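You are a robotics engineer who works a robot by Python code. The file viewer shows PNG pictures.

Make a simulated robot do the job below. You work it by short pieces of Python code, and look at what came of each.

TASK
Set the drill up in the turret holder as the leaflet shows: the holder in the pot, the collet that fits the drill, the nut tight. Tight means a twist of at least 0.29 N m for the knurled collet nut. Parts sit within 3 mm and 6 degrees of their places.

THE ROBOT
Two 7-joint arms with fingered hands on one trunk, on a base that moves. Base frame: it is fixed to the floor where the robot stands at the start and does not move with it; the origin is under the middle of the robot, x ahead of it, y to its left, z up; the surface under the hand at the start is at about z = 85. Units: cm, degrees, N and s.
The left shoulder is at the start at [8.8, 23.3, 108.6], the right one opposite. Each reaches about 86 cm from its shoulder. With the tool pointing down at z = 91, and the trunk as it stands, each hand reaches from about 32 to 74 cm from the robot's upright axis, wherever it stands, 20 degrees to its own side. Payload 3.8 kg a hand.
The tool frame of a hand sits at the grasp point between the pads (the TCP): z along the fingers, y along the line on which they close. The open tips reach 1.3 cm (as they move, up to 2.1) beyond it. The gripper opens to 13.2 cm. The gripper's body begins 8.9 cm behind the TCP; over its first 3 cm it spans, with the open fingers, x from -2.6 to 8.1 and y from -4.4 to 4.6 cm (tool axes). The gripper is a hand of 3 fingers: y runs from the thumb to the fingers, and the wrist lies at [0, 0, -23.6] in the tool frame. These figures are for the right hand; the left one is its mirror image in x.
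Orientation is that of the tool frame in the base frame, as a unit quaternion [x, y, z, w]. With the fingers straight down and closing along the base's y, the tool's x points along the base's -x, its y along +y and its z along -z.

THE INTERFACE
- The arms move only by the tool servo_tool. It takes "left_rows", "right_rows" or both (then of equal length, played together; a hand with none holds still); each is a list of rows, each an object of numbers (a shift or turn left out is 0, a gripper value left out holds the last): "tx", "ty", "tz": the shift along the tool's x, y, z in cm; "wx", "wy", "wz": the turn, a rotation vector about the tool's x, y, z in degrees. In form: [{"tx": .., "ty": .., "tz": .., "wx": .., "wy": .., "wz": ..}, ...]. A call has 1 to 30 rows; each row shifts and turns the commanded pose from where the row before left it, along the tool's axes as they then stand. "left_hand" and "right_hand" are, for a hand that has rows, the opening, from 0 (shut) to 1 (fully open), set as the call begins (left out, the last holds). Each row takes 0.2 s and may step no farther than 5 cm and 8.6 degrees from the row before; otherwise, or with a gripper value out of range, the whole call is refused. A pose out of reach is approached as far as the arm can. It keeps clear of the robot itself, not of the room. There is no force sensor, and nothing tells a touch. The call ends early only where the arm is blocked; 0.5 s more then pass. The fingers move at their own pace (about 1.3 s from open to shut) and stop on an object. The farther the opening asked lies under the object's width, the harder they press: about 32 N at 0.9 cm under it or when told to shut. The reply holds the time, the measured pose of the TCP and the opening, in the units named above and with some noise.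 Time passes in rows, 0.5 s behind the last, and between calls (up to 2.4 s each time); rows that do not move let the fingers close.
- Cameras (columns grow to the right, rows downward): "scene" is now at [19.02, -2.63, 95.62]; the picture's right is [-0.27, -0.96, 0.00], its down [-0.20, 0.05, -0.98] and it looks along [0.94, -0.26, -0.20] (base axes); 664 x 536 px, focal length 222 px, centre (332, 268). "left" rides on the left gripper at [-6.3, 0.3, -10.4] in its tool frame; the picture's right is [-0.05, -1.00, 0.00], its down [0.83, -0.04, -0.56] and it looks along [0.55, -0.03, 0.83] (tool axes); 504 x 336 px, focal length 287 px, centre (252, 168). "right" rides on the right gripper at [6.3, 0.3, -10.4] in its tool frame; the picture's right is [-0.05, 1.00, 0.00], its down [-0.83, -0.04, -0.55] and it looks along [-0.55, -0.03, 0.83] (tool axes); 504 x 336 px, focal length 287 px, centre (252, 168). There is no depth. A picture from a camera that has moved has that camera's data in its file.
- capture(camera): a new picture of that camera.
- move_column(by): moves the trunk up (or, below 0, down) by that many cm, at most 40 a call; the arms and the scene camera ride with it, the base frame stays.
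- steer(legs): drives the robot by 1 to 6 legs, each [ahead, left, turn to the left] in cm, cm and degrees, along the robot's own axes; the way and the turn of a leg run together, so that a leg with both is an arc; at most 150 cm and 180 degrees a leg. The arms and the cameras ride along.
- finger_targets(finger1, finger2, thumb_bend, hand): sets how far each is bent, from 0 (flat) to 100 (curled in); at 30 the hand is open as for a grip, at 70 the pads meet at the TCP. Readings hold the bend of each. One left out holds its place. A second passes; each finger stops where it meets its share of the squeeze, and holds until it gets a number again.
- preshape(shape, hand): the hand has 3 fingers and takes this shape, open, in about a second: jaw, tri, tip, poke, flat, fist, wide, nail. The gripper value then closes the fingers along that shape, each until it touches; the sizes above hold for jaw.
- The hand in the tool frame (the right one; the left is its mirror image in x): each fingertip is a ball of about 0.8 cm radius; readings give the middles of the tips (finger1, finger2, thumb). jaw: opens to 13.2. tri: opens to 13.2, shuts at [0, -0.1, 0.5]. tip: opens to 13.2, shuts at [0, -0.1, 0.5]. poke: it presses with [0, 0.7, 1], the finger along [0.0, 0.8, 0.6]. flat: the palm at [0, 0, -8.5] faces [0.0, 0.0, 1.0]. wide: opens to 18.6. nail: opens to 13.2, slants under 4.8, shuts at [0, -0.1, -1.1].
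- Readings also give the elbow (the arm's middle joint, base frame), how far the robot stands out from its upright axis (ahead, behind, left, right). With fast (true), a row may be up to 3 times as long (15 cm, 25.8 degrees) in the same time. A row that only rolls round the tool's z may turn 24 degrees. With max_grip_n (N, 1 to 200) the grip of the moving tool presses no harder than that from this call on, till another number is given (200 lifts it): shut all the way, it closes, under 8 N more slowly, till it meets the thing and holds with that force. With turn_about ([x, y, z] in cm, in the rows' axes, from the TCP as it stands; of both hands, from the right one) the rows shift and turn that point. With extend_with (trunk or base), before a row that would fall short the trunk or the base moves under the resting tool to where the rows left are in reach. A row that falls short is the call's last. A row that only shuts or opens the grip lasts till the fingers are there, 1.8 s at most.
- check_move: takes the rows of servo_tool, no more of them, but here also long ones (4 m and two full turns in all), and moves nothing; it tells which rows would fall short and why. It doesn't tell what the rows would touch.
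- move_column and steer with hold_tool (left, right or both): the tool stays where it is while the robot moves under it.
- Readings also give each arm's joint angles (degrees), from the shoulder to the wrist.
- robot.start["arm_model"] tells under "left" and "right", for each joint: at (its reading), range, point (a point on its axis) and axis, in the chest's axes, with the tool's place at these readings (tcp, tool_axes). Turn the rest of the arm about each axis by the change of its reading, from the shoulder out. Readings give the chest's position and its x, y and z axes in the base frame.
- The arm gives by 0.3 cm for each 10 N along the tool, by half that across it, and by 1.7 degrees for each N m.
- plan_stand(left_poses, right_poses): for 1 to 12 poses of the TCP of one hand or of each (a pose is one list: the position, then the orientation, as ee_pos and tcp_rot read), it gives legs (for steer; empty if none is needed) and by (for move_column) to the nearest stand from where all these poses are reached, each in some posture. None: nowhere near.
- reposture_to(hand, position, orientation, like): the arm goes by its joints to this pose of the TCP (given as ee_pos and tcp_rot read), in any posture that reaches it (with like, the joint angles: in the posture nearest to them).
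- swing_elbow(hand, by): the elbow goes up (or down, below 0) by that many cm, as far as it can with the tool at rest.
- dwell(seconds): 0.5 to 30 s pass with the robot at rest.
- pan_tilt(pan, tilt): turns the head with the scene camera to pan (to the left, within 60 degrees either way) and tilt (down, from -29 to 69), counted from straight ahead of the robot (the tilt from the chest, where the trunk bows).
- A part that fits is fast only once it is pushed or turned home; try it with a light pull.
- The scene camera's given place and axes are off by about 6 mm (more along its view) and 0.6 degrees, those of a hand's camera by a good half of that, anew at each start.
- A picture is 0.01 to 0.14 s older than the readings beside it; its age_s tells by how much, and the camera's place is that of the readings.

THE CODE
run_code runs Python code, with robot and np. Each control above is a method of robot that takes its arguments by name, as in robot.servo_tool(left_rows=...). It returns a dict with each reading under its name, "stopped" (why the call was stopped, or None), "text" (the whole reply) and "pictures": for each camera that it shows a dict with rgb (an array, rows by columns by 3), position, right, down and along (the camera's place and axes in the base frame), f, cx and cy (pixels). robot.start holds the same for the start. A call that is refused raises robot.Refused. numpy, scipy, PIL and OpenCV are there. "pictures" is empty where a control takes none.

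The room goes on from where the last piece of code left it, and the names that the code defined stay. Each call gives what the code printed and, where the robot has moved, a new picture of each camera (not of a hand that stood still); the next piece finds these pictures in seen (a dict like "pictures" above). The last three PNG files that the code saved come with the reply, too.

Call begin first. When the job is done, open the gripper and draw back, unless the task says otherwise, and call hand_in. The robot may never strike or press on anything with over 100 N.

Request:
begin()

```text
The code runs in /workdir/runs/start0.
time_s: 0.0
left_ee_pos: [46.92, -1.98, 98.88]
left_tcp_rot: [0.0, 1.0, 0.0, -0.001]
left_finger_gap: 13.2
left_shape: jaw
left_bend: [30.0, 30.0, 30.0]
left_fingertips: [[-1.16, 7.36, 0.49], [1.19, 7.42, 0.41], [0.01, -7.52, 0.36]]
left_joint angles: [127.3, 39.3, -69.6, 90.8, -75.4, 98.9, -8.4]
left_elbow: [39.6, 26.93, 117.11]
right_ee_pos: [29.53, -32.6, 111.39]
right_tcp_rot: [0.0, 1.0, 0.0, 0.001]
right_finger_gap: 13.2
right_shape: jaw
right_bend: [30.0, 30.0, 30.0]
right_fingertips: [[1.28, 7.35, 0.46], [-1.21, 7.44, 0.49], [0.07, -7.55, 0.38]]
right_joint angles: [61.8, 121.6, 7.6, 119.2, -42.0, 109.0, 138.0]
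right_elbow: [9.4, -51.83, 122.97]
trunk travel left (down, up): [-37.5, 10.7]
robot x, y, heading: [0.29, -0.01, -0.1]
stands out: [55.7, 28.0, 32.6, 59.6]
chest position: [4.11, 0.04, 107.32]
chest axes: [[0.8929, 0.0, -0.4503], [0.0, 1.0, 0.0], [0.4503, 0.0, 0.8929]]
head pan, tilt: [-15.4, 11.7]
at 0 s; pictures: scene, right, left
```

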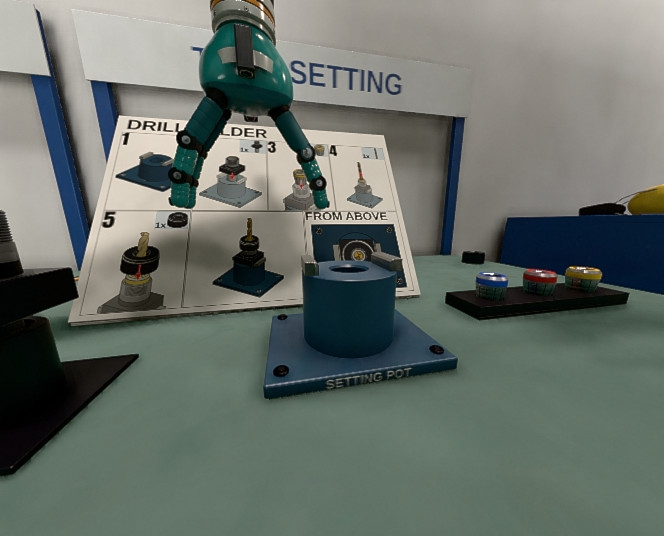

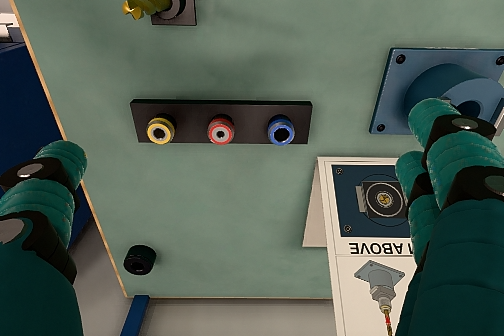

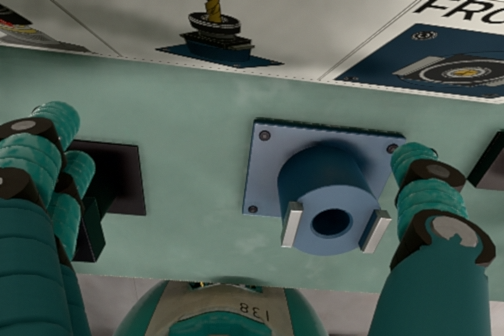

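```python
import numpy as np, cv2, json
from PIL import Image
from scipy.spatial.transform import Rotation as Rot
print(robot.start.keys())
print(robot.start['arm_model'])
for k,p in robot.start['pictures'].items():
    print(k,{a:(b if a!='rgb' else b.shape) for a,b in p.items()})
def save(p,name,box=None,s=2):
    im=Image.fromarray(np.asarray(p['rgb']).astype(np.uint8))
    if box: im=im.crop(box)
    im=im.resize((int(im.width*s),int(im.height*s)),Image.LANCZOS)
    im.save(name)
save(robot.start['pictures']['scene'],'a.png',(60,100,430,330),4)
save(robot.start['pictures']['right'],'b.png',None,3)
```

```text
dict_keys(['stopped', 'text', 'time_s', 'left_ee_pos', 'left_tcp_rot', 'left_finger_gap', 'left_shape', 'left_bend', 'left_fingertips', 'left_joint angles', 'left_elbow', 'right_ee_pos', 'right_tcp_rot', 'right_finger_gap', 'right_shape', 'right_bend', 'right_fingertips', 'right_joint angles', 'right_elbow', 'trunk travel left (down, up)', 'robot x, y, heading', 'stands out', 'chest position', 'chest axes', 'head pan, tilt', 'pictures', 'arm_model'])
{'left': {'at': [127.33, 39.29, -69.65, 90.77, -75.4, 98.9, -8.4], 'range': [[-66.0, 170.0], [-23.0, 147.0], [-147.0, 147.0], [2.0, 144.0], [-164.0, 164.0], [-115.0, 115.0], [-172.0, 172.0]], 'point': [[2.0, 17.39, 0.0], [3.62, 23.32, 3.13], [10.75, 25.19, 9.4], [27.58, 26.67, 24.65], [30.33, 17.9, 28.51], [31.54, -1.88, 32.62], [34.01, -1.88, 27.71]], 'axis': [[0.0, -0.9553, -0.2955], [-0.6065, -0.235, 0.7596], [-0.7367, -0.1933, -0.648], [0.6726, -0.111, -0.7316], [-0.0597, 0.9773, -0.2031], [0.8833, 0.1465, 0.4453], [-0.4501, -0.0001, 0.893]], 'slides': [False, False, False, False, False, False, False], 'tcp': [42.18, -1.88, 11.51], 'tool_axes': [[-0.893, -0.0005, -0.4501], [-0.0005, 1.0, -0.0001], [0.4501, 0.0001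, -0.893]]}, 'right': {'at': [61.84, 121.64, 7.57, 119.19, -41.96, 109.01, 138.01], 'range': [[-66.0, 170.0], [-23.0, 147.0], [-147.0, 147.0], [2.0, 144.0], [-164.0, 164.0], [-115.0, 115.0], [-172.0, 172.0]], 'point': [[2.0, -17.39, 0.0], [3.8, -23.97, 1.03], [1.67, -32.58, 4.89], [-2.25, -51.77, 16.49], [1.68, -46.93, 24.28], [10.12, -32.71, 35.95], [12.61, -32.71, 31.04]], 'axis': [[0.0, -0.9553, 0.2955], [-0.4719, -0.2605, -0.8423], [-0.2201, -0.8903, 0.3987], [-0.9085, 0.3359, 0.2487], [0.4175, 0.7026, 0.5762], [-0.6629, 0.6692, -0.3357], [0.4516, -0.0002, -0.8922]], 'slides': [False, False, False, False, False, False, False], 'tcp': [20.8, -32.72, 14.86], 'tool_axes': [[-0.8922, 0.0003, -0.4516], [0.0004, 1.0, -0.0001], [0.4516, -0.0002, -0.8922]]}}
scene {'position': array([19.02, -2.63, 95.62]), 'right': array([-0.2657, -0.964 ,  0.    ]), 'down': array([-0.196 ,  0.054 , -0.9791]), 'along': array([ 0.9439, -0.2602, -0.2033]), 'f': 222.5, 'cx': 332.0, 'cy': 268.0, 'age_s': 0.041, 'rgb': (536, 664, 3)}
right {'position': array([ 22.8 , -32.41, 121.84]), 'right': array([ 5.090e-02,  9.987e-01, -4.000e-04]), 'down': array([ 0.831 , -0.0422,  0.5547]), 'along': array([ 0.554 , -0.0286, -0.8321]), 'f': 287.3, 'cx': 252.0, 'cy': 168.0, 'age_s': 0.032, 'rgb': (336, 504, 3)}
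left {'position': array([ 53.18,  -1.62, 108.98]), 'right': array([ 5.220e-02, -9.986e-01,  5.000e-04]), 'down': array([-0.831 , -0.0431,  0.5546]), 'along': array([-0.5539, -0.0294, -0.8321]), 'f': 287.3, 'cx': 252.0, 'cy': 168.0, 'age_s': 0.024, 'rgb': (336, 504, 3)}
at 0 s; pictures: a.png, b.png
```

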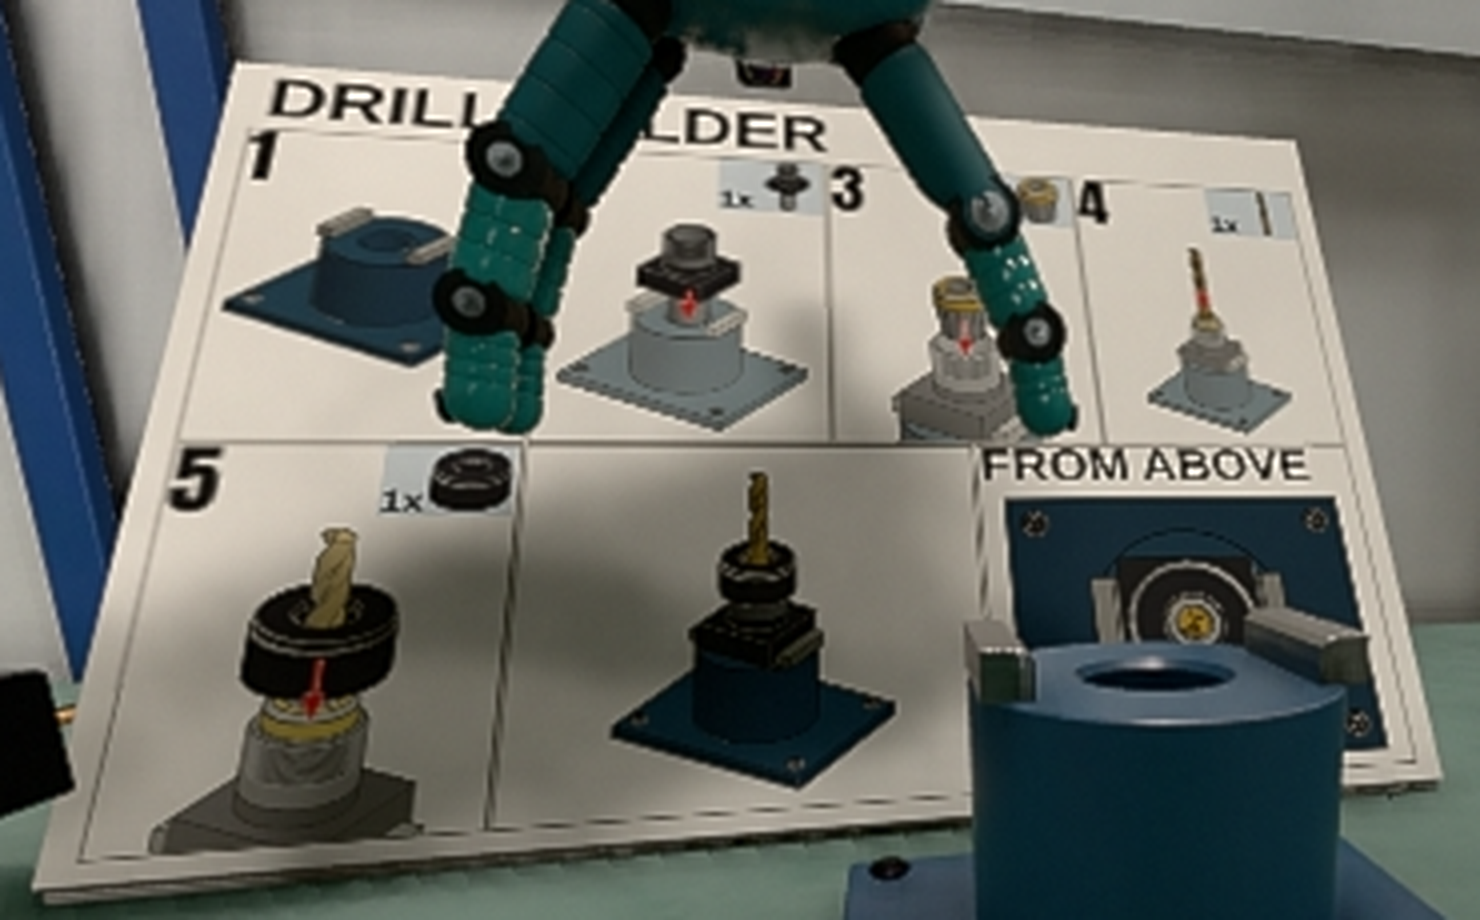

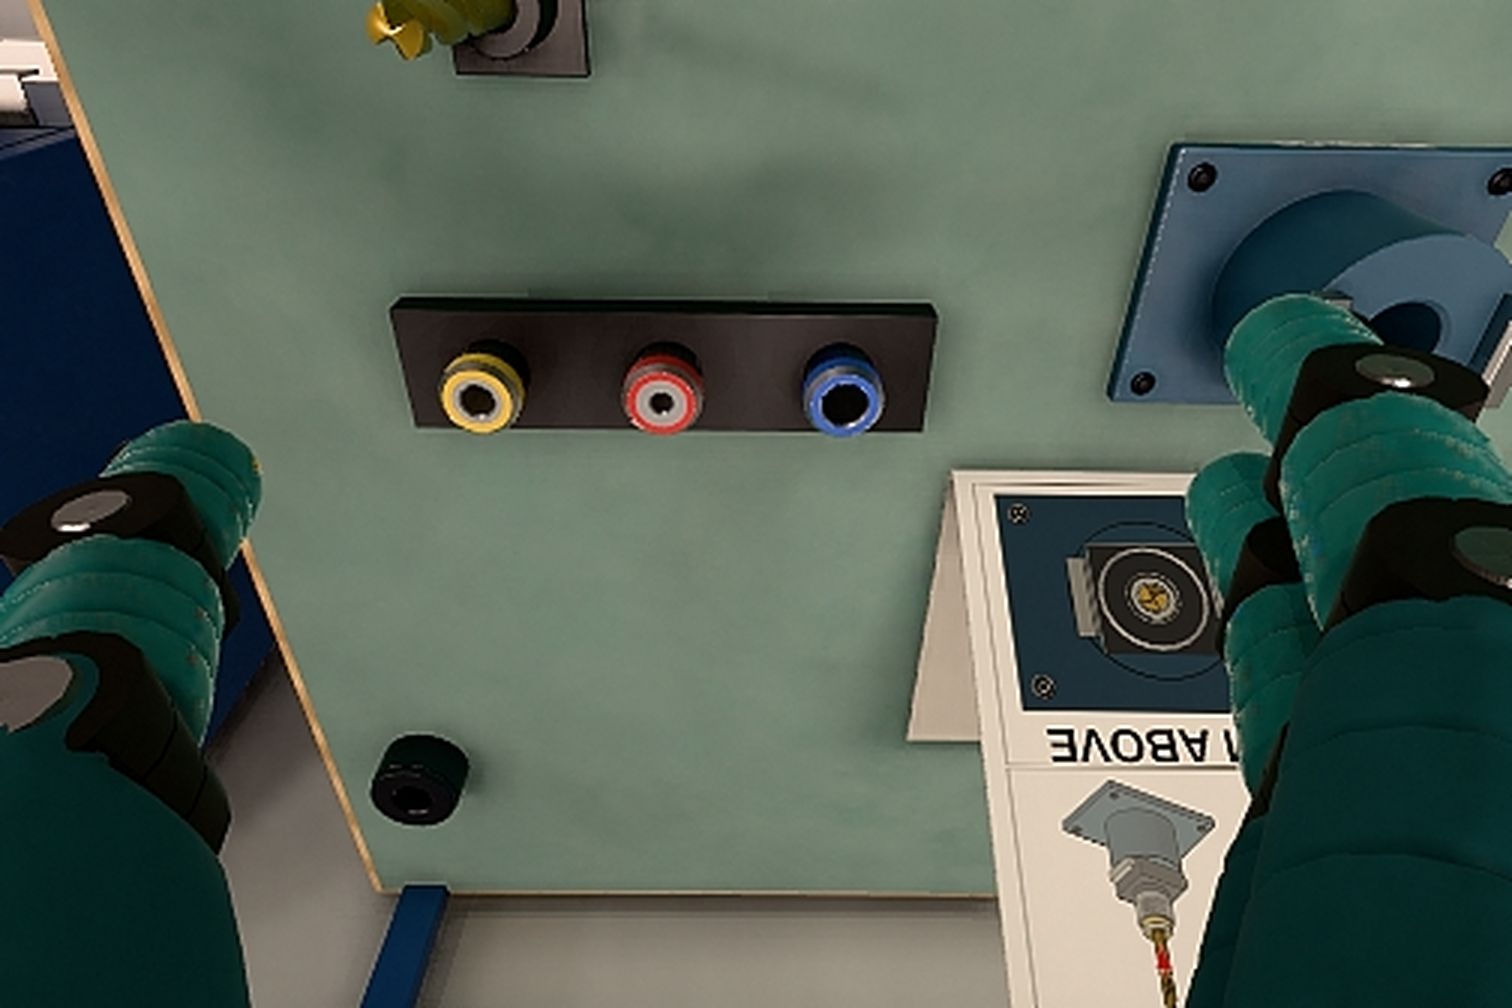

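```python
S={'r':robot.start}
def upd(r):
    S['r']=r
    if r.get('stopped'): print('STOPPED:',r['stopped'])
    return r
def ray(p,u,v):
    d=np.array(p['along'])+np.array(p['right'])*(u-p['cx'])/p['f']+np.array(p['down'])*(v-p['cy'])/p['f']
    return np.array(p['position'],float),d/np.linalg.norm(d)
def onz(p,u,v,z):
    o,d=ray(p,u,v); return o+d*(z-o[2])/d[2]
def proj(p,X):
    X=np.asarray(X,float)-np.array(p['position'])
    z=X@np.array(p['along'])
    return np.stack([p['cx']+p['f']*(X@np.array(p['right']))/z,p['cy']+p['f']*(X@np.array(p['down']))/z],-1)
def tri(obs):
    A=np.zeros((3,3));b=np.zeros(3)
    for p,u,v in obs:
        o,d=ray(p,u,v);M=np.eye(3)-np.outer(d,d);A+=M;b+=M@o
    X=np.linalg.solve(A,b)
    return X,[np.round(proj(p,X)-[u,v],1).tolist() for p,u,v in obs]
P={}
def cap(cam,key=None):
    r=robot.capture(camera=cam)
    p=r['pictures'][cam]
    if key: P[key]=p
    return p
for k in ['scene','left','right']: P[k+'0']=robot.start['pictures'][k]
r=upd(robot.pan_tilt(pan=40,tilt=15)); print(r['text'])
p=cap('scene','sL'); save(p,'a.png',None,2)
r=upd(robot.pan_tilt(pan=-58,tilt=15))
p=cap('scene','sR'); save(p,'b.png',None,2)
```

```text
time_s: 1.6
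left_ee_pos: [46.92, -1.98, 98.88]
left_tcp_rot: [0.0, 1.0, 0.0, -0.001]
left_finger_gap: 13.2
left_shape: jaw
left_bend: [30.0, 30.0, 30.0]
left_fingertips: [[-1.16, 7.36, 0.49], [1.19, 7.42, 0.41], [0.01, -7.52, 0.36]]
left_joint angles: [127.3, 39.3, -69.6, 90.8, -75.4, 98.9, -8.4]
left_elbow: [39.6, 26.93, 117.11]
right_ee_pos: [29.53, -32.6, 111.39]
right_tcp_rot: [0.0, 1.0, 0.0, 0.001]
right_finger_gap: 13.2
right_shape: jaw
right_bend: [30.0, 30.0, 30.0]
right_fingertips: [[1.28, 7.35, 0.46], [-1.21, 7.44, 0.49], [0.07, -7.55, 0.38]]
right_joint angles: [61.8, 121.6, 7.6, 119.2, -42.0, 109.0, 138.0]
right_elbow: [9.4, -51.83, 122.97]
trunk travel left (down, up): [-37.5, 10.7]
robot x, y, heading: [0.29, -0.01, -0.1]
stands out: [55.7, 28.0, 32.6, 59.6]
chest position: [4.11, 0.04, 107.32]
chest axes: [[0.8929, 0.0, -0.4503], [0.0, 1.0, 0.0], [0.4503, 0.0, 0.8929]]
head pan, tilt: [39.9, 15.1]
at 4 s; pictures: scene, a.png, b.png
```

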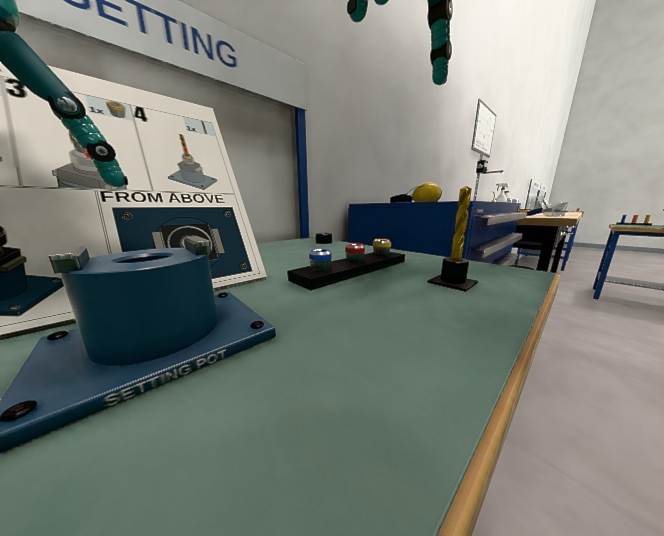

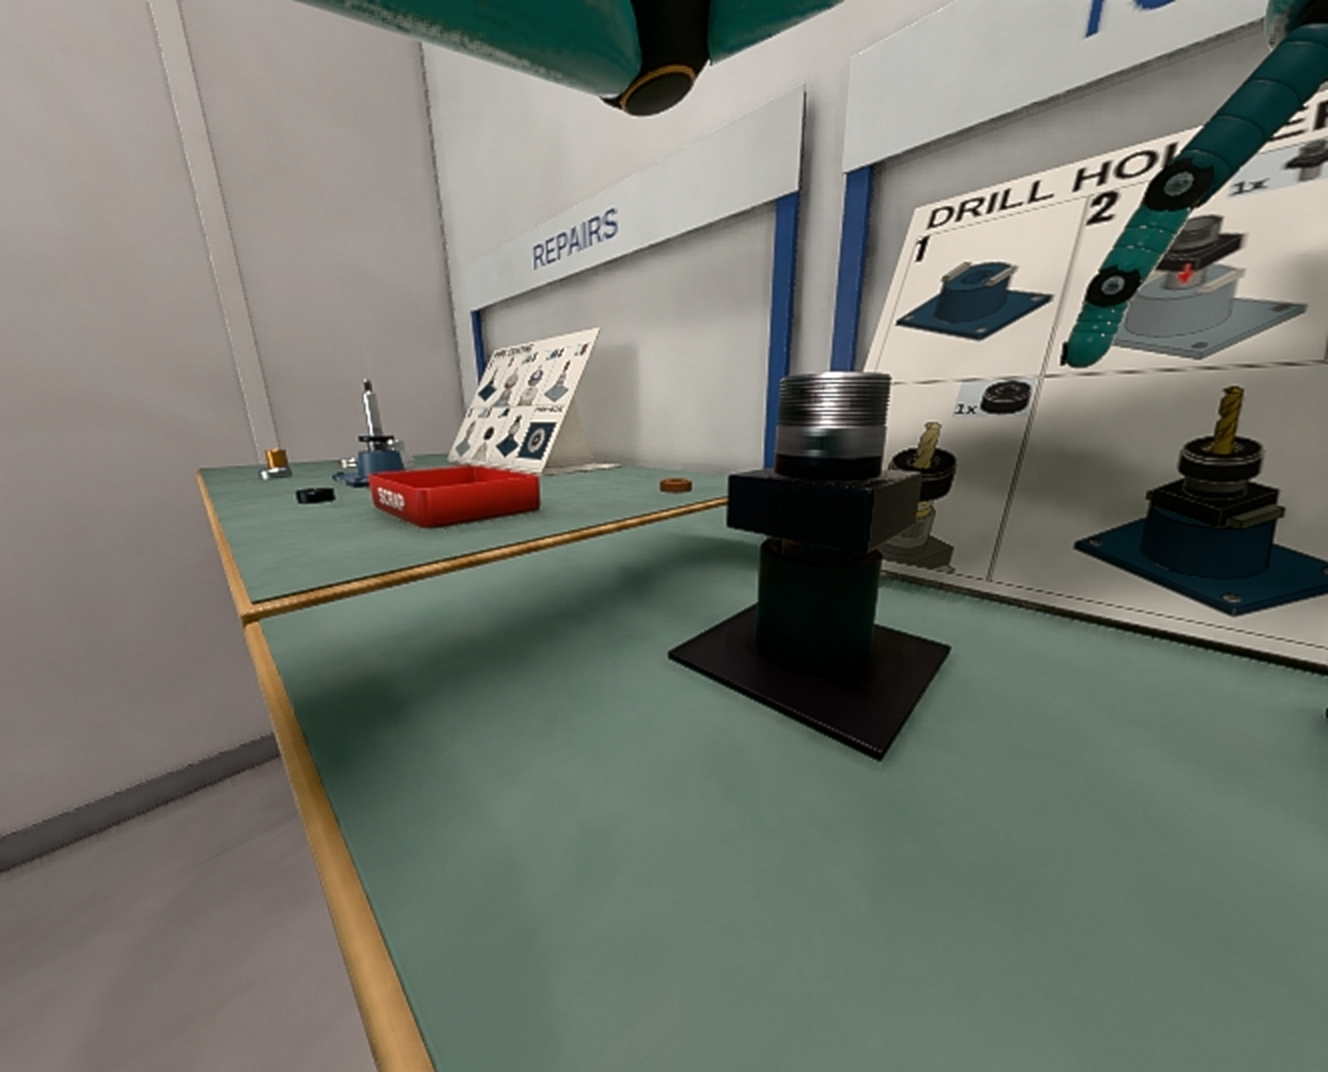

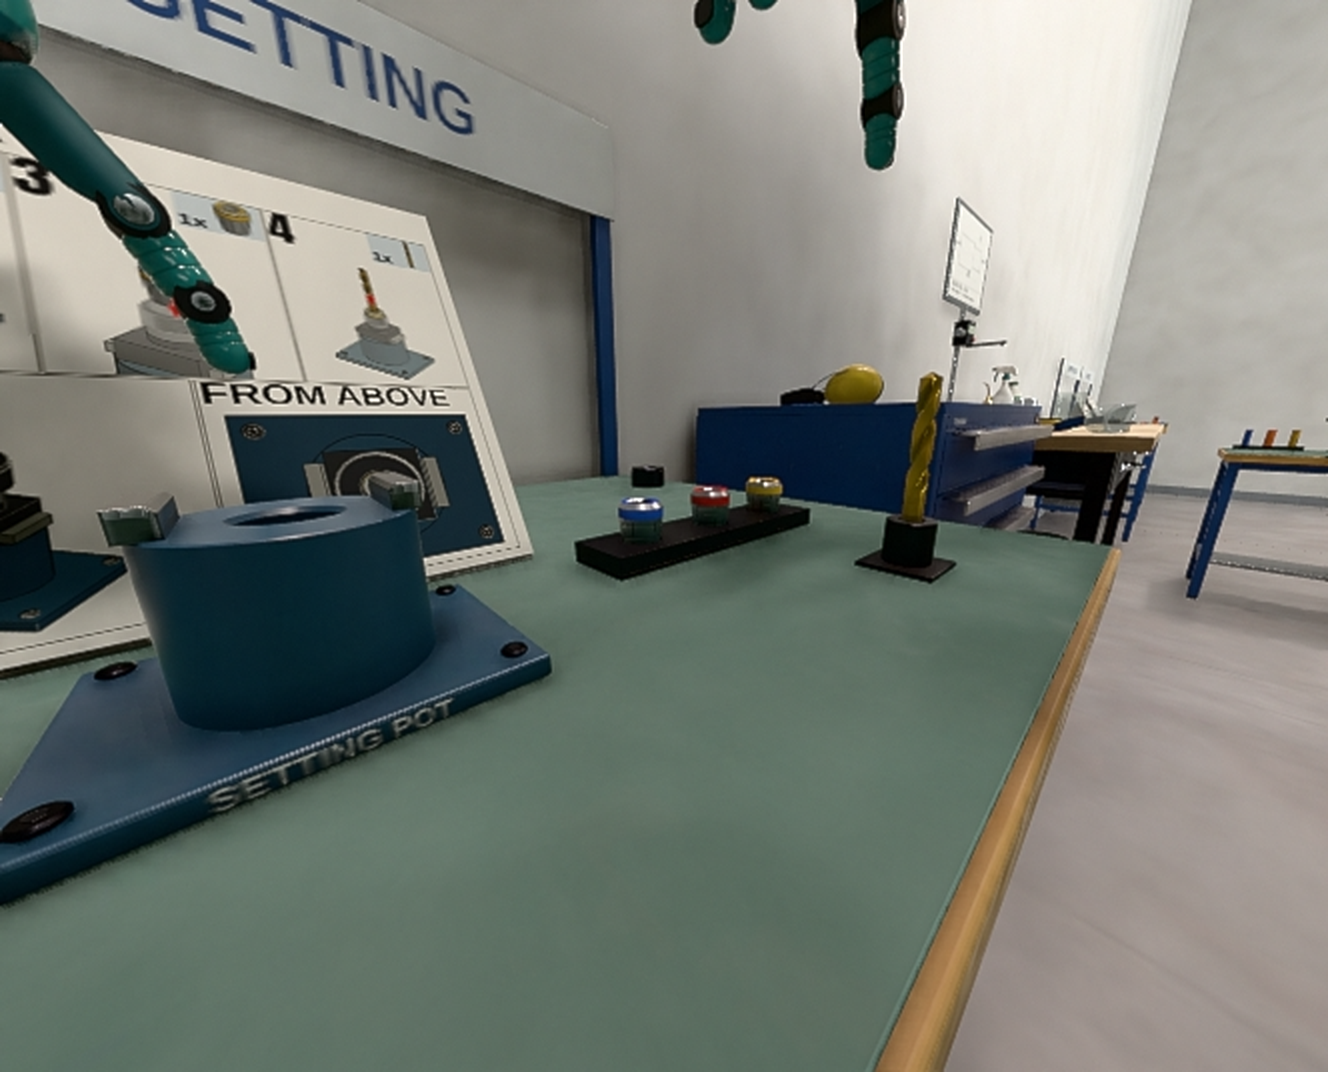

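```python
np.set_printoptions(precision=2,suppress=True)
for k in ['sL','sR']: print(k,P[k]['position'],P[k]['along'])
s0,l0,r0=P['scene0'],P['left0'],P['right0']
print('pot hole',tri([(s0,349,268.5),(l0,331,222),(P['sR'],142,258)]))
print('pot screw FL',tri([(s0,281,371),(l0,253,210),(P['sR'],19,411)]))
print('pot screw FR',tri([(s0,437,349.5),(r0,401,59),(P['sR'],257,324.5)]))
print('pot screw BR',tri([(l0,392,149),(r0,381,127.5),(P['sR'],223,295.5)]))
print('pot screw BL',tri([(l0,264.5,135),(s0,282,317),(P['sR'],58,335)]))
print('yellow',tri([(s0,584,269),(r0,160,133),(P['sR'],382,240)]))
print('red',tri([(s0,540,271),(r0,220,134),(P['sR'],355,244)]))
print('blue',tri([(s0,492,275),(r0,281,134),(P['sR'],320,250)]))
print('nut',tri([(s0,473,253),(r0,138,264),(P['sR'],324,234)]))
print('drill tip',tri([(r0,131,8),(P['sR'],465,187)]))
for uv in [(669,655),(881,756),(950,648)]:
    print('holder stand',onz(P['sL'],uv[0]/2,uv[1]/2,85.2))
print(onz(l0,137,146,85.2),onz(l0,146,214,85.2))
print('leaflet', onz(s0,70,324,85),onz(s0,420,296,85))
print('leaflet top', tri([(s0,120,116),(P['sL'],457,103)]),tri([(s0,384,135),(P['sR'],212,108)]))
```

```text
sL [17.08  6.35 95.04] [ 0.74  0.62 -0.26]
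sR [16.39 -7.1  95.04] [ 0.67 -0.69 -0.26]
pot hole (array([36.66, -8.92, 91.69]), [[-0.9, 0.2], [-1.4, -0.1], [3.1, -0.9]])
pot screw FL (array([32.49, -2.85, 85.96]), [[0.2, -0.3], [0.3, -0.0], [-1.4, 0.9]])
pot screw FR (array([ 32.1 , -14.74,  85.77]), [[-0.7, 0.3], [1.3, 1.0], [2.9, 0.5]])
pot screw BR (array([ 40.82, -15.3 ,  85.83]), [[0.9, -2.5], [2.2, -1.1], [2.0, -0.9]])
pot screw BL (array([41.41, -3.38, 85.86]), [[0.0, 0.0], [0.1, -0.0], [-0.2, 0.1]])
yellow (array([ 39.05, -44.76,  89.07]), [[-0.3, 0.5], [1.8, 2.5], [2.0, 0.1]])
red (array([ 39.6 , -37.12,  89.08]), [[-0.1, 0.8], [1.9, 2.6], [2.2, 0.2]])
blue (array([ 39.99, -29.34,  88.98]), [[-0.3, 0.5], [1.9, 2.2], [2.5, 0.6]])
nut (array([ 66.88, -55.83,  87.14]), [[0.3, 0.5], [1.5, 1.8], [1.0, 0.2]])
drill tip (array([ 24.83, -41.27,  97.7 ]), [[4.1, 8.3], [5.2, -0.3]])
holder stand [30.27 17.1  85.2 ]
holder stand [29.82  8.52 85.2 ]
holder stand [38.65  8.   85.2 ]
[39.28  8.54 85.2 ] [30.59  9.   85.2 ]
leaflet [47.53 18.35 85.  ] [ 45.5  -23.27  85.  ]
leaflet top (array([ 61.95,  17.5 , 111.03]), [[-1.2, -3.1], [0.1, 2.7]]) (array([ 57.98, -22.82, 110.36]), [[-0.1, 1.0], [-0.2, -1.1]])
at 4 s; pictures: none, as the robot has not moved
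```

```python
def pose(h,r=None):
    r=r or S['r']
    return np.array(r[h+'_ee_pos'],float),Rot.from_quat(r[h+'_tcp_rot']).as_matrix()
DOWN=np.diag([-1.,1,-1])
def Rz(a): return Rot.from_euler('z',a,degrees=True).as_matrix()
def Rx(a): return Rot.from_euler('x',a,degrees=True).as_matrix()
def Ry(a): return Rot.from_euler('y',a,degrees=True).as_matrix()
def down(yaw): return Rz(yaw)@DOWN
def mkrows(p0,R0,p1,R1,step=3,ang=7,n=None):
    rv=Rot.from_matrix(R0.T@R1).as_rotvec()
    N=n or max(1,int(np.ceil(max(np.linalg.norm(p1-p0)/step,np.degrees(np.linalg.norm(rv))/ang))))
    rows=[];Rp=R0
    for i in range(N):
        t=Rp.T@((p1-p0)/N); w=np.degrees(rv/N)
        rows.append(dict(tx=float(t[0]),ty=float(t[1]),tz=float(t[2]),wx=float(w[0]),wy=float(w[1]),wz=float(w[2])))
        Rp=Rp@Rot.from_rotvec(rv/N).as_matrix()
    return rows
def show(h):
    p,R=pose(h); r=S['r']
    tilt=np.degrees(np.arccos(np.clip(-R[2,2],-1,1)))
    yaw=np.degrees(np.arctan2(-R[0,1],R[1,1]))
    print(h,'t',r['time_s'],'pos',p,'yaw %.1f tilt %.1f'%(yaw,tilt),'z',np.round(R[:,2],3).tolist(),'gap',r[h+'_finger_gap'],'q',r[h+'_joint angles'],'elb',r[h+'_elbow'])
def servo(h,rows,grip=None,**kw):
    for i in range(0,len(rows),30):
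        a={h+'_rows':rows[i:i+30]}
        if grip is not None: a[h+'_hand']=grip
        r=upd(robot.servo_tool(**a,**kw))
        if r['stopped']: break
    return r
def goto(h,p1=None,R1=None,step=3,ang=7,grip=None,quiet=False,**kw):
    p0,R0=pose(h)
    p1=p0 if p1 is None else np.array(p1,float); R1=R0 if R1 is None else R1
    r=servo(h,mkrows(p0,R0,p1,R1,step,ang),grip,**kw)
    if not quiet: show(h)
    return r
def check(h,p1,R1):
    p0,R0=pose(h)
    rows=mkrows(p0,R0,np.array(p1,float),R1,n=10)
    r=robot.check_move(**{h+'_rows':rows}); print(r['text'])
def snap(cam,key):
    r=robot.capture(camera=cam)
    p=dict(r['pictures'][cam]); p['cam']=cam
    if 'left_ee_pos' in r: S['r']=r
    p['rd']={k:v for k,v in S['r'].items() if k not in('pictures','text')}
    P[key]=p; return p
for k in ['scene','left','right']:
    P[k+'0']=dict(P[k+'0']);P[k+'0']['cam']=k;P[k+'0']['rd']={a:v for a,v in robot.start.items() if a not in('pictures','text')}
r=robot.capture(camera='left'); print(r.keys()); print(r['text'])
goto('left',[45,-2,108],down(0))
p=snap('left','L1')
r=goto('left',[39,13,108],down(0)); print(r['text'])
p=snap('left','L2'); save(p,'a.png',None,3)
upd(robot.pan_tilt(pan=0,tilt=5))
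p=snap('scene','s1'); save(p,'b.png',(100,100,520,380),3.5)
```

```text
dict_keys(['stopped', 'text', 'taken', 'pictures'])
taken
left t 4.9 pos [ 45.01  -2.13 107.72] yaw -0.0 tilt 0.1 z [-0.002, 0.0, -1.0] gap 13.2 q [139.9, 40.6, -72.6, 85.6, -64.2, 101.9, -10.0] elb [37.41, 25.76, 123.98]
left t 6.5 pos [ 39.23  13.35 108.02] yaw -0.0 tilt 0.1 z [0.0, -0.002, -1.0] gap 13.2 q [135.6, 69.1, -66.7, 112.6, -57.3, 104.0, -10.0] elb [32.04, 40.9, 122.97]
time_s: 6.5
left_ee_pos: [39.23, 13.35, 108.02]
left_tcp_rot: [0.0, 1.0, -0.001, 0.0]
left_finger_gap: 13.2
left_shape: jaw
left_bend: [30.0, 30.0, 30.0]
left_fingertips: [[-1.16, 7.36, 0.49], [1.19, 7.42, 0.41], [0.01, -7.52, 0.36]]
left_joint angles: [135.6, 69.1, -66.7, 112.6, -57.3, 104.0, -10.0]
left_elbow: [32.04, 40.9, 122.97]
right_ee_pos: [29.52, -32.6, 111.4]
right_tcp_rot: [0.0, 1.0, 0.0, 0.001]
right_finger_gap: 13.2
right_shape: jaw
right_bend: [30.0, 30.0, 30.0]
right_fingertips: [[1.28, 7.35, 0.46], [-1.21, 7.44, 0.49], [0.07, -7.55, 0.38]]
right_joint angles: [61.8, 121.4, 7.4, 119.4, -42.1, 108.9, 138.1]
right_elbow: [9.4, -51.83, 122.97]
left joints allow a turn about the tool's z of: [160.0, -190.0]
trunk travel left (down, up): [-37.5, 10.7]
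robot x, y, heading: [0.29, -0.01, -0.1]
stands out: [48.0, 28.0, 47.6, 59.6]
chest position: [3.95, -0.08, 107.57]
chest axes: [[0.8938, 0.0, -0.4484], [0.0, 1.0, 0.0], [0.4484, -0.0001, 0.8938]]
head pan, tilt: [-45.8, 15.1]
at 8 s; pictures: scene, left, a.png, b.png
```

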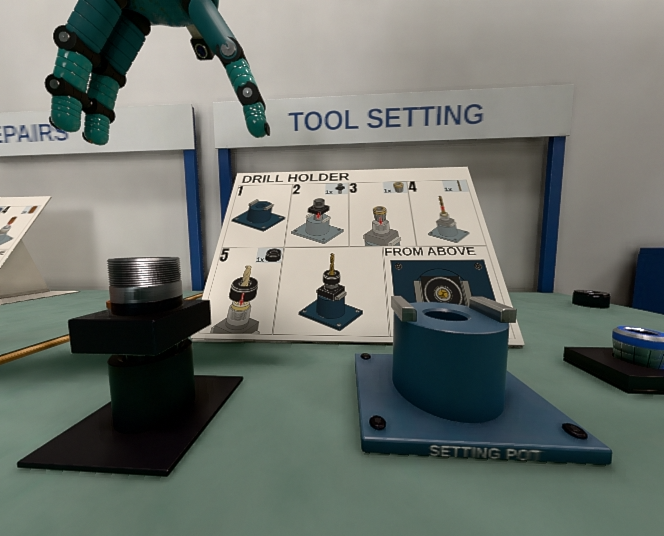

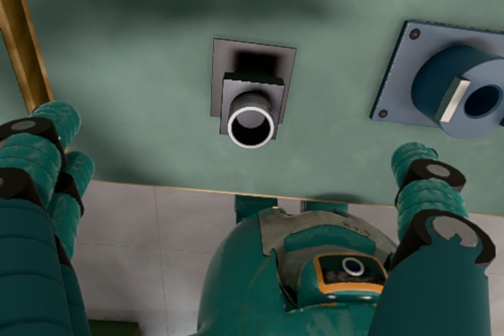

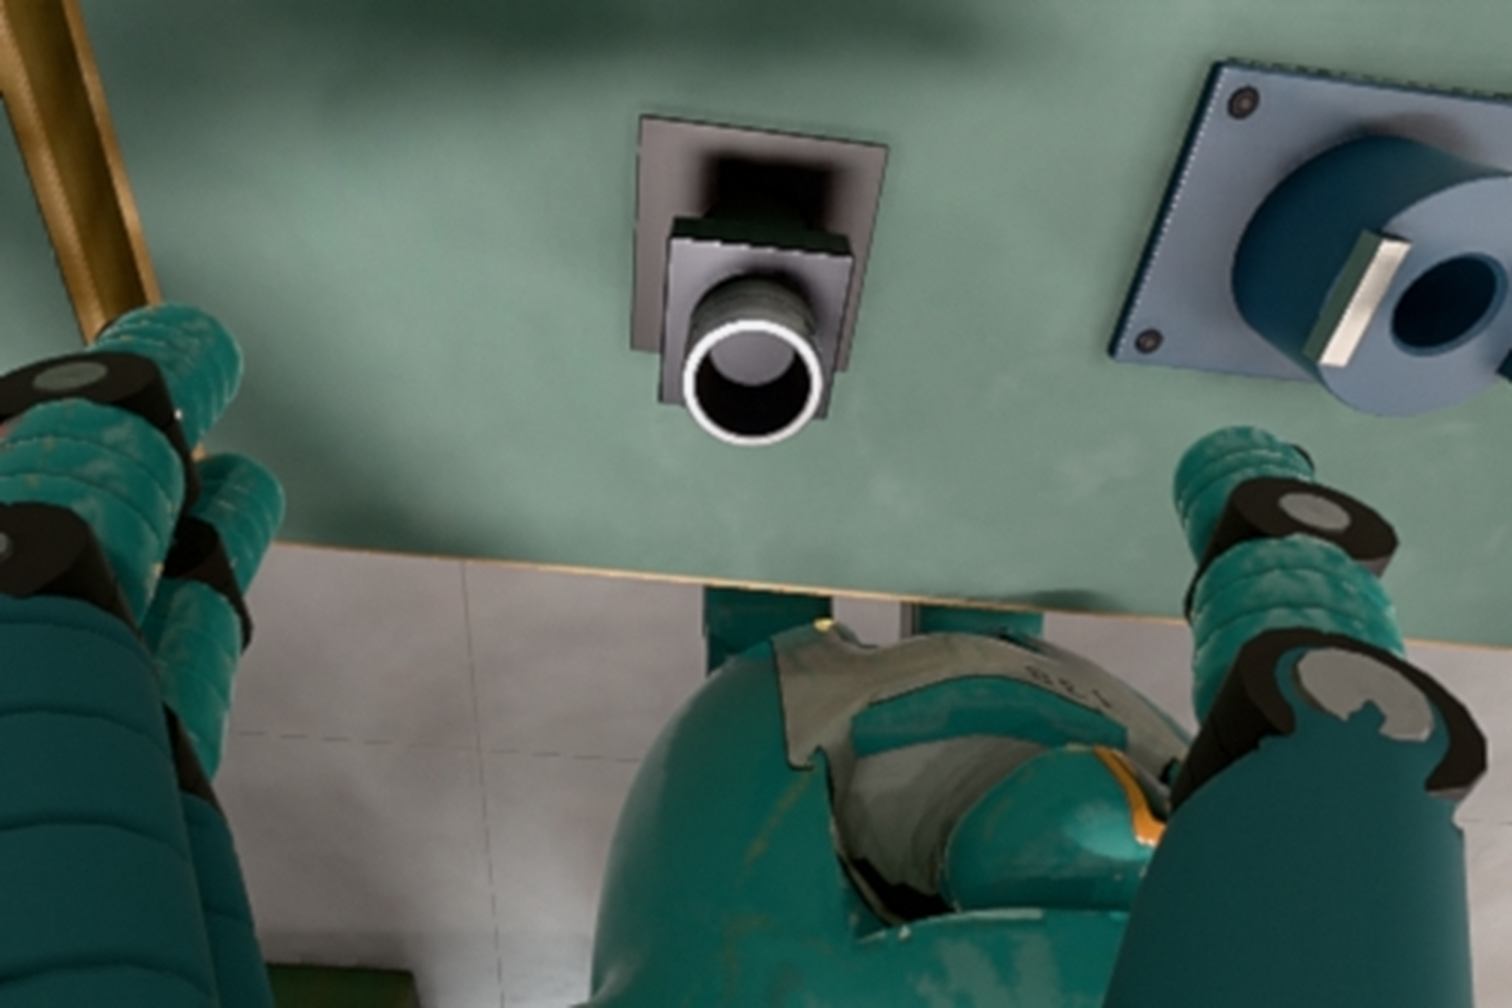

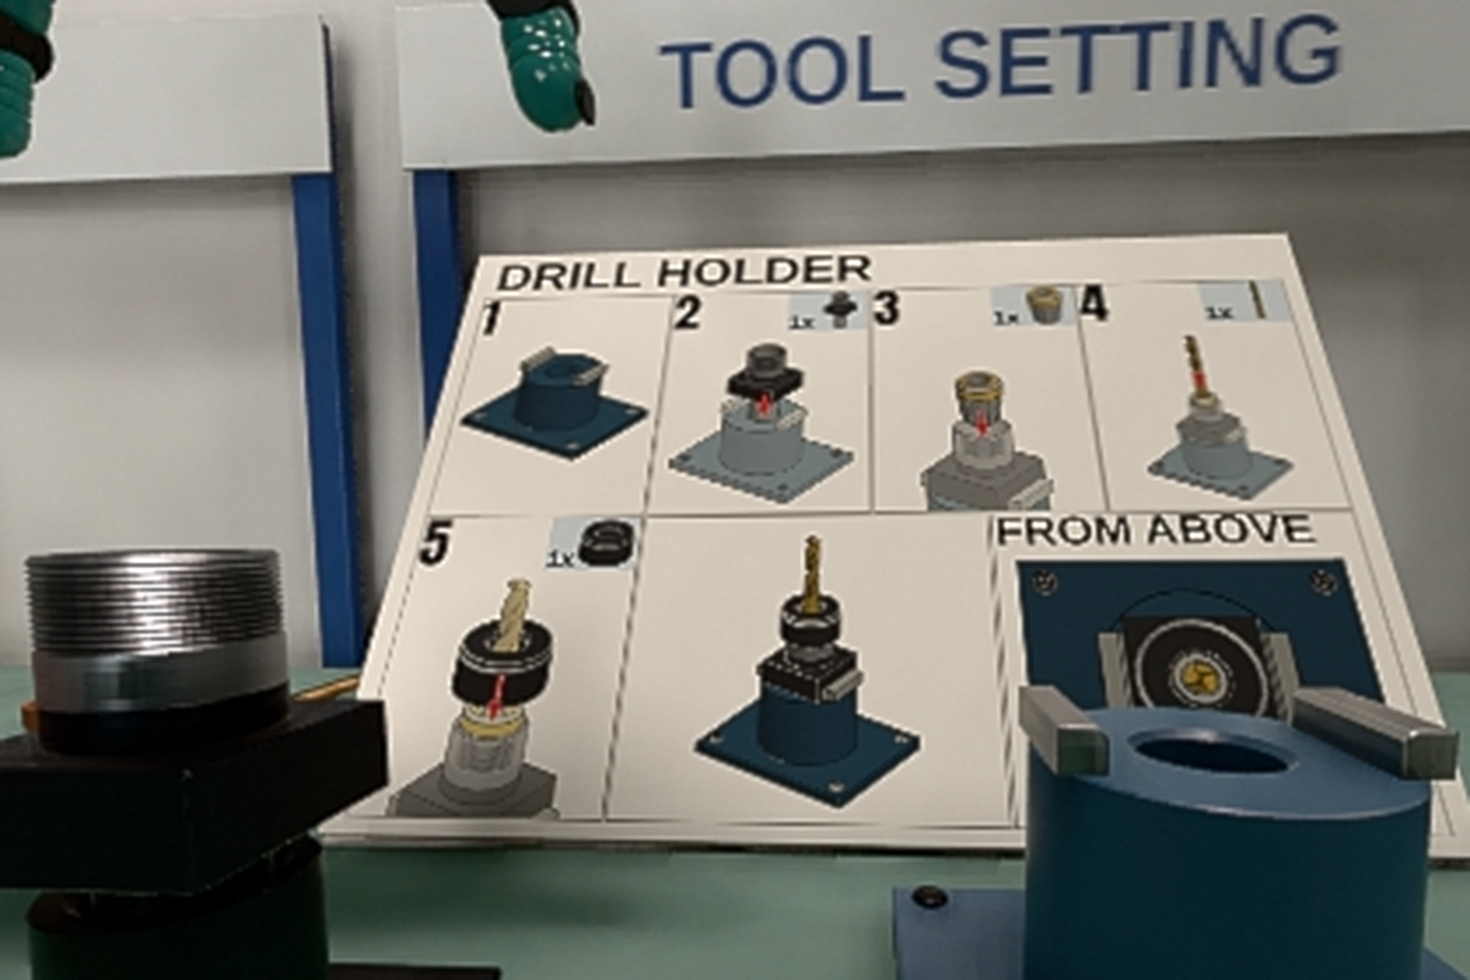

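```python
np.set_printoptions(precision=3,suppress=True)
for k in ['left0','L1','L2']:
    p=P[k]; t,R=pose('left',p['rd'])
    print(k,p['position'],t,R.T@(p['position']-t),R.T@p['right'],R.T@p['down'],R.T@p['along'])
for i in range(3):
    r=upd(robot.dwell(seconds=0.5)); p=snap('left','tmp'); q=snap('right','tmp2'); s=snap('scene','tmp3')
    print(r['left_ee_pos'],p['position'],r['right_ee_pos'],q['position'],s['position'])
for d in [0.1,0.1,0.1,0.5,-0.8]:
    r=servo('left',[dict(tx=d)]); p=r['pictures']['left']
    print(d,r['time_s'],r['left_ee_pos'],p['position'],p['along'],r['chest position'],list(r['pictures'].keys()))
```

```text
left0 [ 53.18  -1.62 108.98] [46.92 -1.98 98.88] [ -6.24    0.36  -10.112] [-0.052 -0.999 -0.001] [ 0.832 -0.043 -0.553] [ 0.552 -0.029  0.833]
L1 [ 51.3   -1.77 117.98] [ 45.01  -2.13 107.72] [ -6.269   0.36  -10.273] [-0.052 -0.999  0.001] [ 0.83  -0.044 -0.555] [ 0.555 -0.029  0.832]
L2 [ 45.56  13.71 118.35] [ 39.23  13.35 108.02] [ -6.33    0.339 -10.331] [-0.051 -0.999  0.   ] [ 0.832 -0.043 -0.553] [ 0.552 -0.028  0.833]
[39.26, 13.33, 108.02] [ 45.51  13.69 118.45] [29.53, -32.6, 111.39] [ 22.8  -32.41 121.84] [19.27 -0.01 96.91]
[39.26, 13.34, 108.02] [ 45.51  13.7  118.46] [29.53, -32.6, 111.39] [ 22.8  -32.41 121.84] [19.27 -0.01 96.91]
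[39.26, 13.34, 108.02] [ 45.51  13.7  118.46] [29.53, -32.6, 111.39] [ 22.8  -32.41 121.84] [19.27 -0.01 96.91]
Traceback (most recent call last):
  File "code5", line 10, in <module>
    r=servo('left',[dict(tx=d)]); p=r['pictures']['left']
                                    ~~~~~~~~~~~~~^^^^^^^^
KeyError: 'left'
at 10 s; pictures: scene
```

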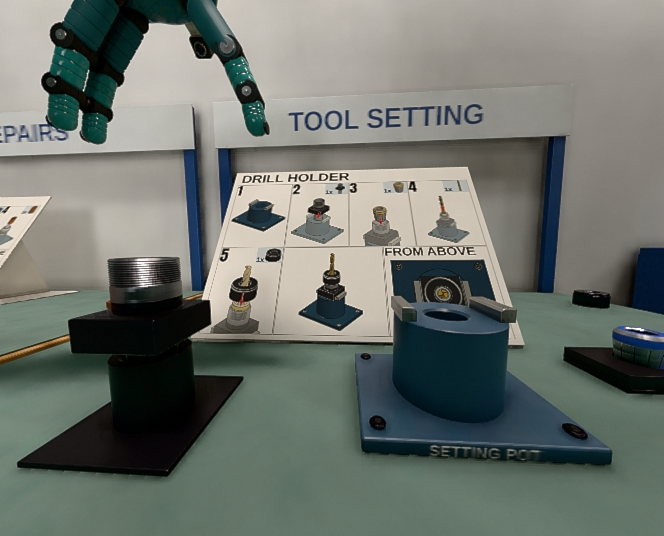

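```python
print(r['text'])
for d in [0.1,0.1,0.5,-0.8,3,-3,3,-3]:
    r=servo('left',[dict(tx=d),{},{}]); p=snap('left','tmp')
    print(d,r['time_s'],r['left_ee_pos'],p['position'],p['along'],r['chest position'],list(r['pictures'].keys()))
```

```text
time_s: 10.0
left_ee_pos: [39.02, 13.38, 108.02]
left_tcp_rot: [0.0, 1.0, 0.0, -0.001]
left_finger_gap: 13.2
left_shape: jaw
left_bend: [30.0, 30.0, 30.0]
left_fingertips: [[-1.16, 7.36, 0.49], [1.19, 7.42, 0.41], [0.01, -7.52, 0.36]]
left_joint angles: [135.7, 69.1, -66.7, 112.9, -57.1, 104.1, -9.7]
left_elbow: [32.04, 40.9, 122.97]
right_ee_pos: [29.52, -32.6, 111.39]
right_tcp_rot: [0.0, 1.0, 0.0, 0.001]
right_finger_gap: 13.2
right_shape: jaw
right_bend: [30.0, 30.0, 30.0]
right_fingertips: [[1.28, 7.35, 0.46], [-1.21, 7.44, 0.49], [0.07, -7.55, 0.38]]
right_joint angles: [61.8, 121.5, 7.4, 119.4, -42.1, 108.9, 138.1]
right_elbow: [9.4, -51.83, 122.97]
left joints allow a turn about the tool's z of: [170.0, -190.0]
trunk travel left (down, up): [-37.5, 10.7]
robot x, y, heading: [0.29, -0.01, -0.1]
stands out: [47.8, 28.0, 47.5, 59.6]
chest position: [3.95, -0.08, 107.57]
chest axes: [[0.8939, 0.0, -0.4484], [0.0, 1.0, 0.0], [0.4484, 0.0, 0.8939]]
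head pan, tilt: [-0.1, 5.0]
0.1 10.7 [38.88, 13.17, 108.06] [ 45.19  13.56 118.47] [-0.555 -0.028 -0.832] [3.96, -0.08, 107.57] []
0.1 11.6 [38.79, 13.26, 107.98] [ 45.17  13.63 118.37] [-0.553 -0.029 -0.832] [3.96, -0.08, 107.57] []
0.5 12.3 [38.39, 13.2, 108.12] [ 44.56  13.48 118.37] [-0.554 -0.028 -0.832] [3.96, -0.08, 107.57] []
-0.8 13.0 [39.03, 13.3, 108.02] [ 45.44  13.56 118.3 ] [-0.555 -0.029 -0.832] [3.96, -0.08, 107.57] []
3 13.8 [36.06, 13.17, 108.06] [ 42.33  13.53 118.46] [-0.549 -0.029 -0.835] [4.09, 0.05, 107.27] []
-3 14.6 [39.02, 13.21, 108.32] [ 45.35  13.49 118.6 ] [-0.552 -0.029 -0.834] [4.1, 0.04, 107.3] []
3 15.4 [36.2, 13.32, 108.3] [ 42.43  13.57 118.58] [-0.549 -0.029 -0.835] [4.27, 0.09, 107.23] []
-3 16.2 [39.16, 13.4, 108.21] [ 45.38  13.67 118.59] [-0.551 -0.03  -0.834] [4.15, -0.1, 107.21] []
at 16 s; pictures: scene
```

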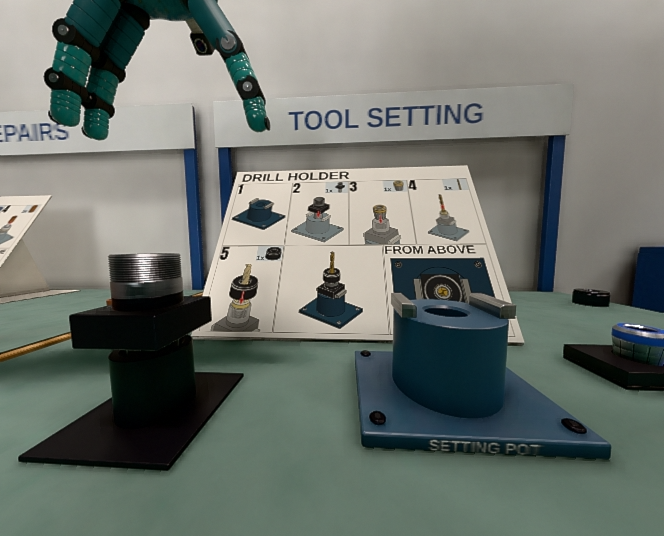

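```python
goto('right',[38,-38,108],down(0))
goto('right',[39.5,-38,99],down(0))
p=snap('right','R1'); save(p,'a.png',None,3)
goto('right',[36,-34,107],down(0))
check('right',[27,-36,104],down(-90))
check('right',[27,-36,104],down(-60))
print(S['r']['text'])
```

```text
right t 17.5 pos [ 37.83 -38.05 108.07] yaw -0.0 tilt 0.0 z [0.0, 0.0, -1.0] gap 13.2 q [41.0, 127.1, 6.8, 106.0, -50.3, 98.3, 118.5] elb [11.36, -50.05, 125.74]
right t 18.7 pos [ 39.58 -38.08  98.96] yaw -0.0 tilt 0.0 z [0.0, 0.0, -1.0] gap 13.2 q [34.7, 122.1, 2.6, 113.9, -58.6, 86.4, 121.5] elb [12.49, -51.28, 122.96]
right t 20.0 pos [ 35.99 -34.04 106.61] yaw -0.0 tilt 0.1 z [0.002, 0.0, -1.0] gap 13.2 q [42.4, 128.6, 7.4, 114.4, -47.5, 93.9, 125.5] elb [10.55, -49.32, 126.32]
right hand would fall short: row 8, 9, 10 (row 8: joint 2, 7 at its end (1 is at the shoulder); short by 1.1 cm and 12.0 degrees; another posture of the arm reaches the last pose; with extend_with the robot looks for a place from which the rows are in reach)
right fingertips at the last pose, as now bent (base frame): [[34.4, -34.8, 103.8], [34.4, -37.2, 103.8], [19.5, -36.0, 103.9]]
every row is in reach
right fingertips at the last pose, as now bent (base frame): [[32.8, -31.2, 103.8], [34.0, -33.3, 103.8], [20.5, -39.7, 103.9]]
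time_s: 20.0
left_ee_pos: [39.18, 13.39, 108.2]
left_tcp_rot: [-0.001, 1.0, 0.001, 0.002]
left_finger_gap: 13.2
left_shape: jaw
left_bend: [30.0, 30.0, 30.0]
left_fingertips: [[-1.16, 7.36, 0.49], [1.19, 7.42, 0.41], [0.01, -7.52, 0.36]]
left_joint angles: [136.0, 69.0, -66.5, 112.5, -57.1, 104.4, -9.7]
left_elbow: [32.04, 40.8, 122.87]
right_ee_pos: [35.99, -34.04, 106.61]
right_tcp_rot: [0.0, 1.0, 0.0, 0.001]
right_finger_gap: 13.2
right_shape: jaw
right_bend: [30.0, 30.0, 30.0]
right_fingertips: [[1.28, 7.35, 0.46], [-1.21, 7.44, 0.49], [0.07, -7.55, 0.38]]
right_joint angles: [42.4, 128.6, 7.4, 114.4, -47.5, 93.9, 125.5]
right_elbow: [10.55, -49.32, 126.32]
right joints allow a turn about the tool's z of: [60.0, -300.0]
trunk travel left (down, up): [-37.5, 10.7]
robot x, y, heading: [0.29, -0.01, -0.1]
stands out: [47.9, 28.0, 47.5, 57.5]
chest position: [4.1, -0.04, 107.4]
chest axes: [[0.8928, 0.0, -0.4504], [0.0, 1.0, 0.0], [0.4504, 0.0, 0.8928]]
head pan, tilt: [-0.1, 5.0]
at 20 s; pictures: scene, right, a.png
```

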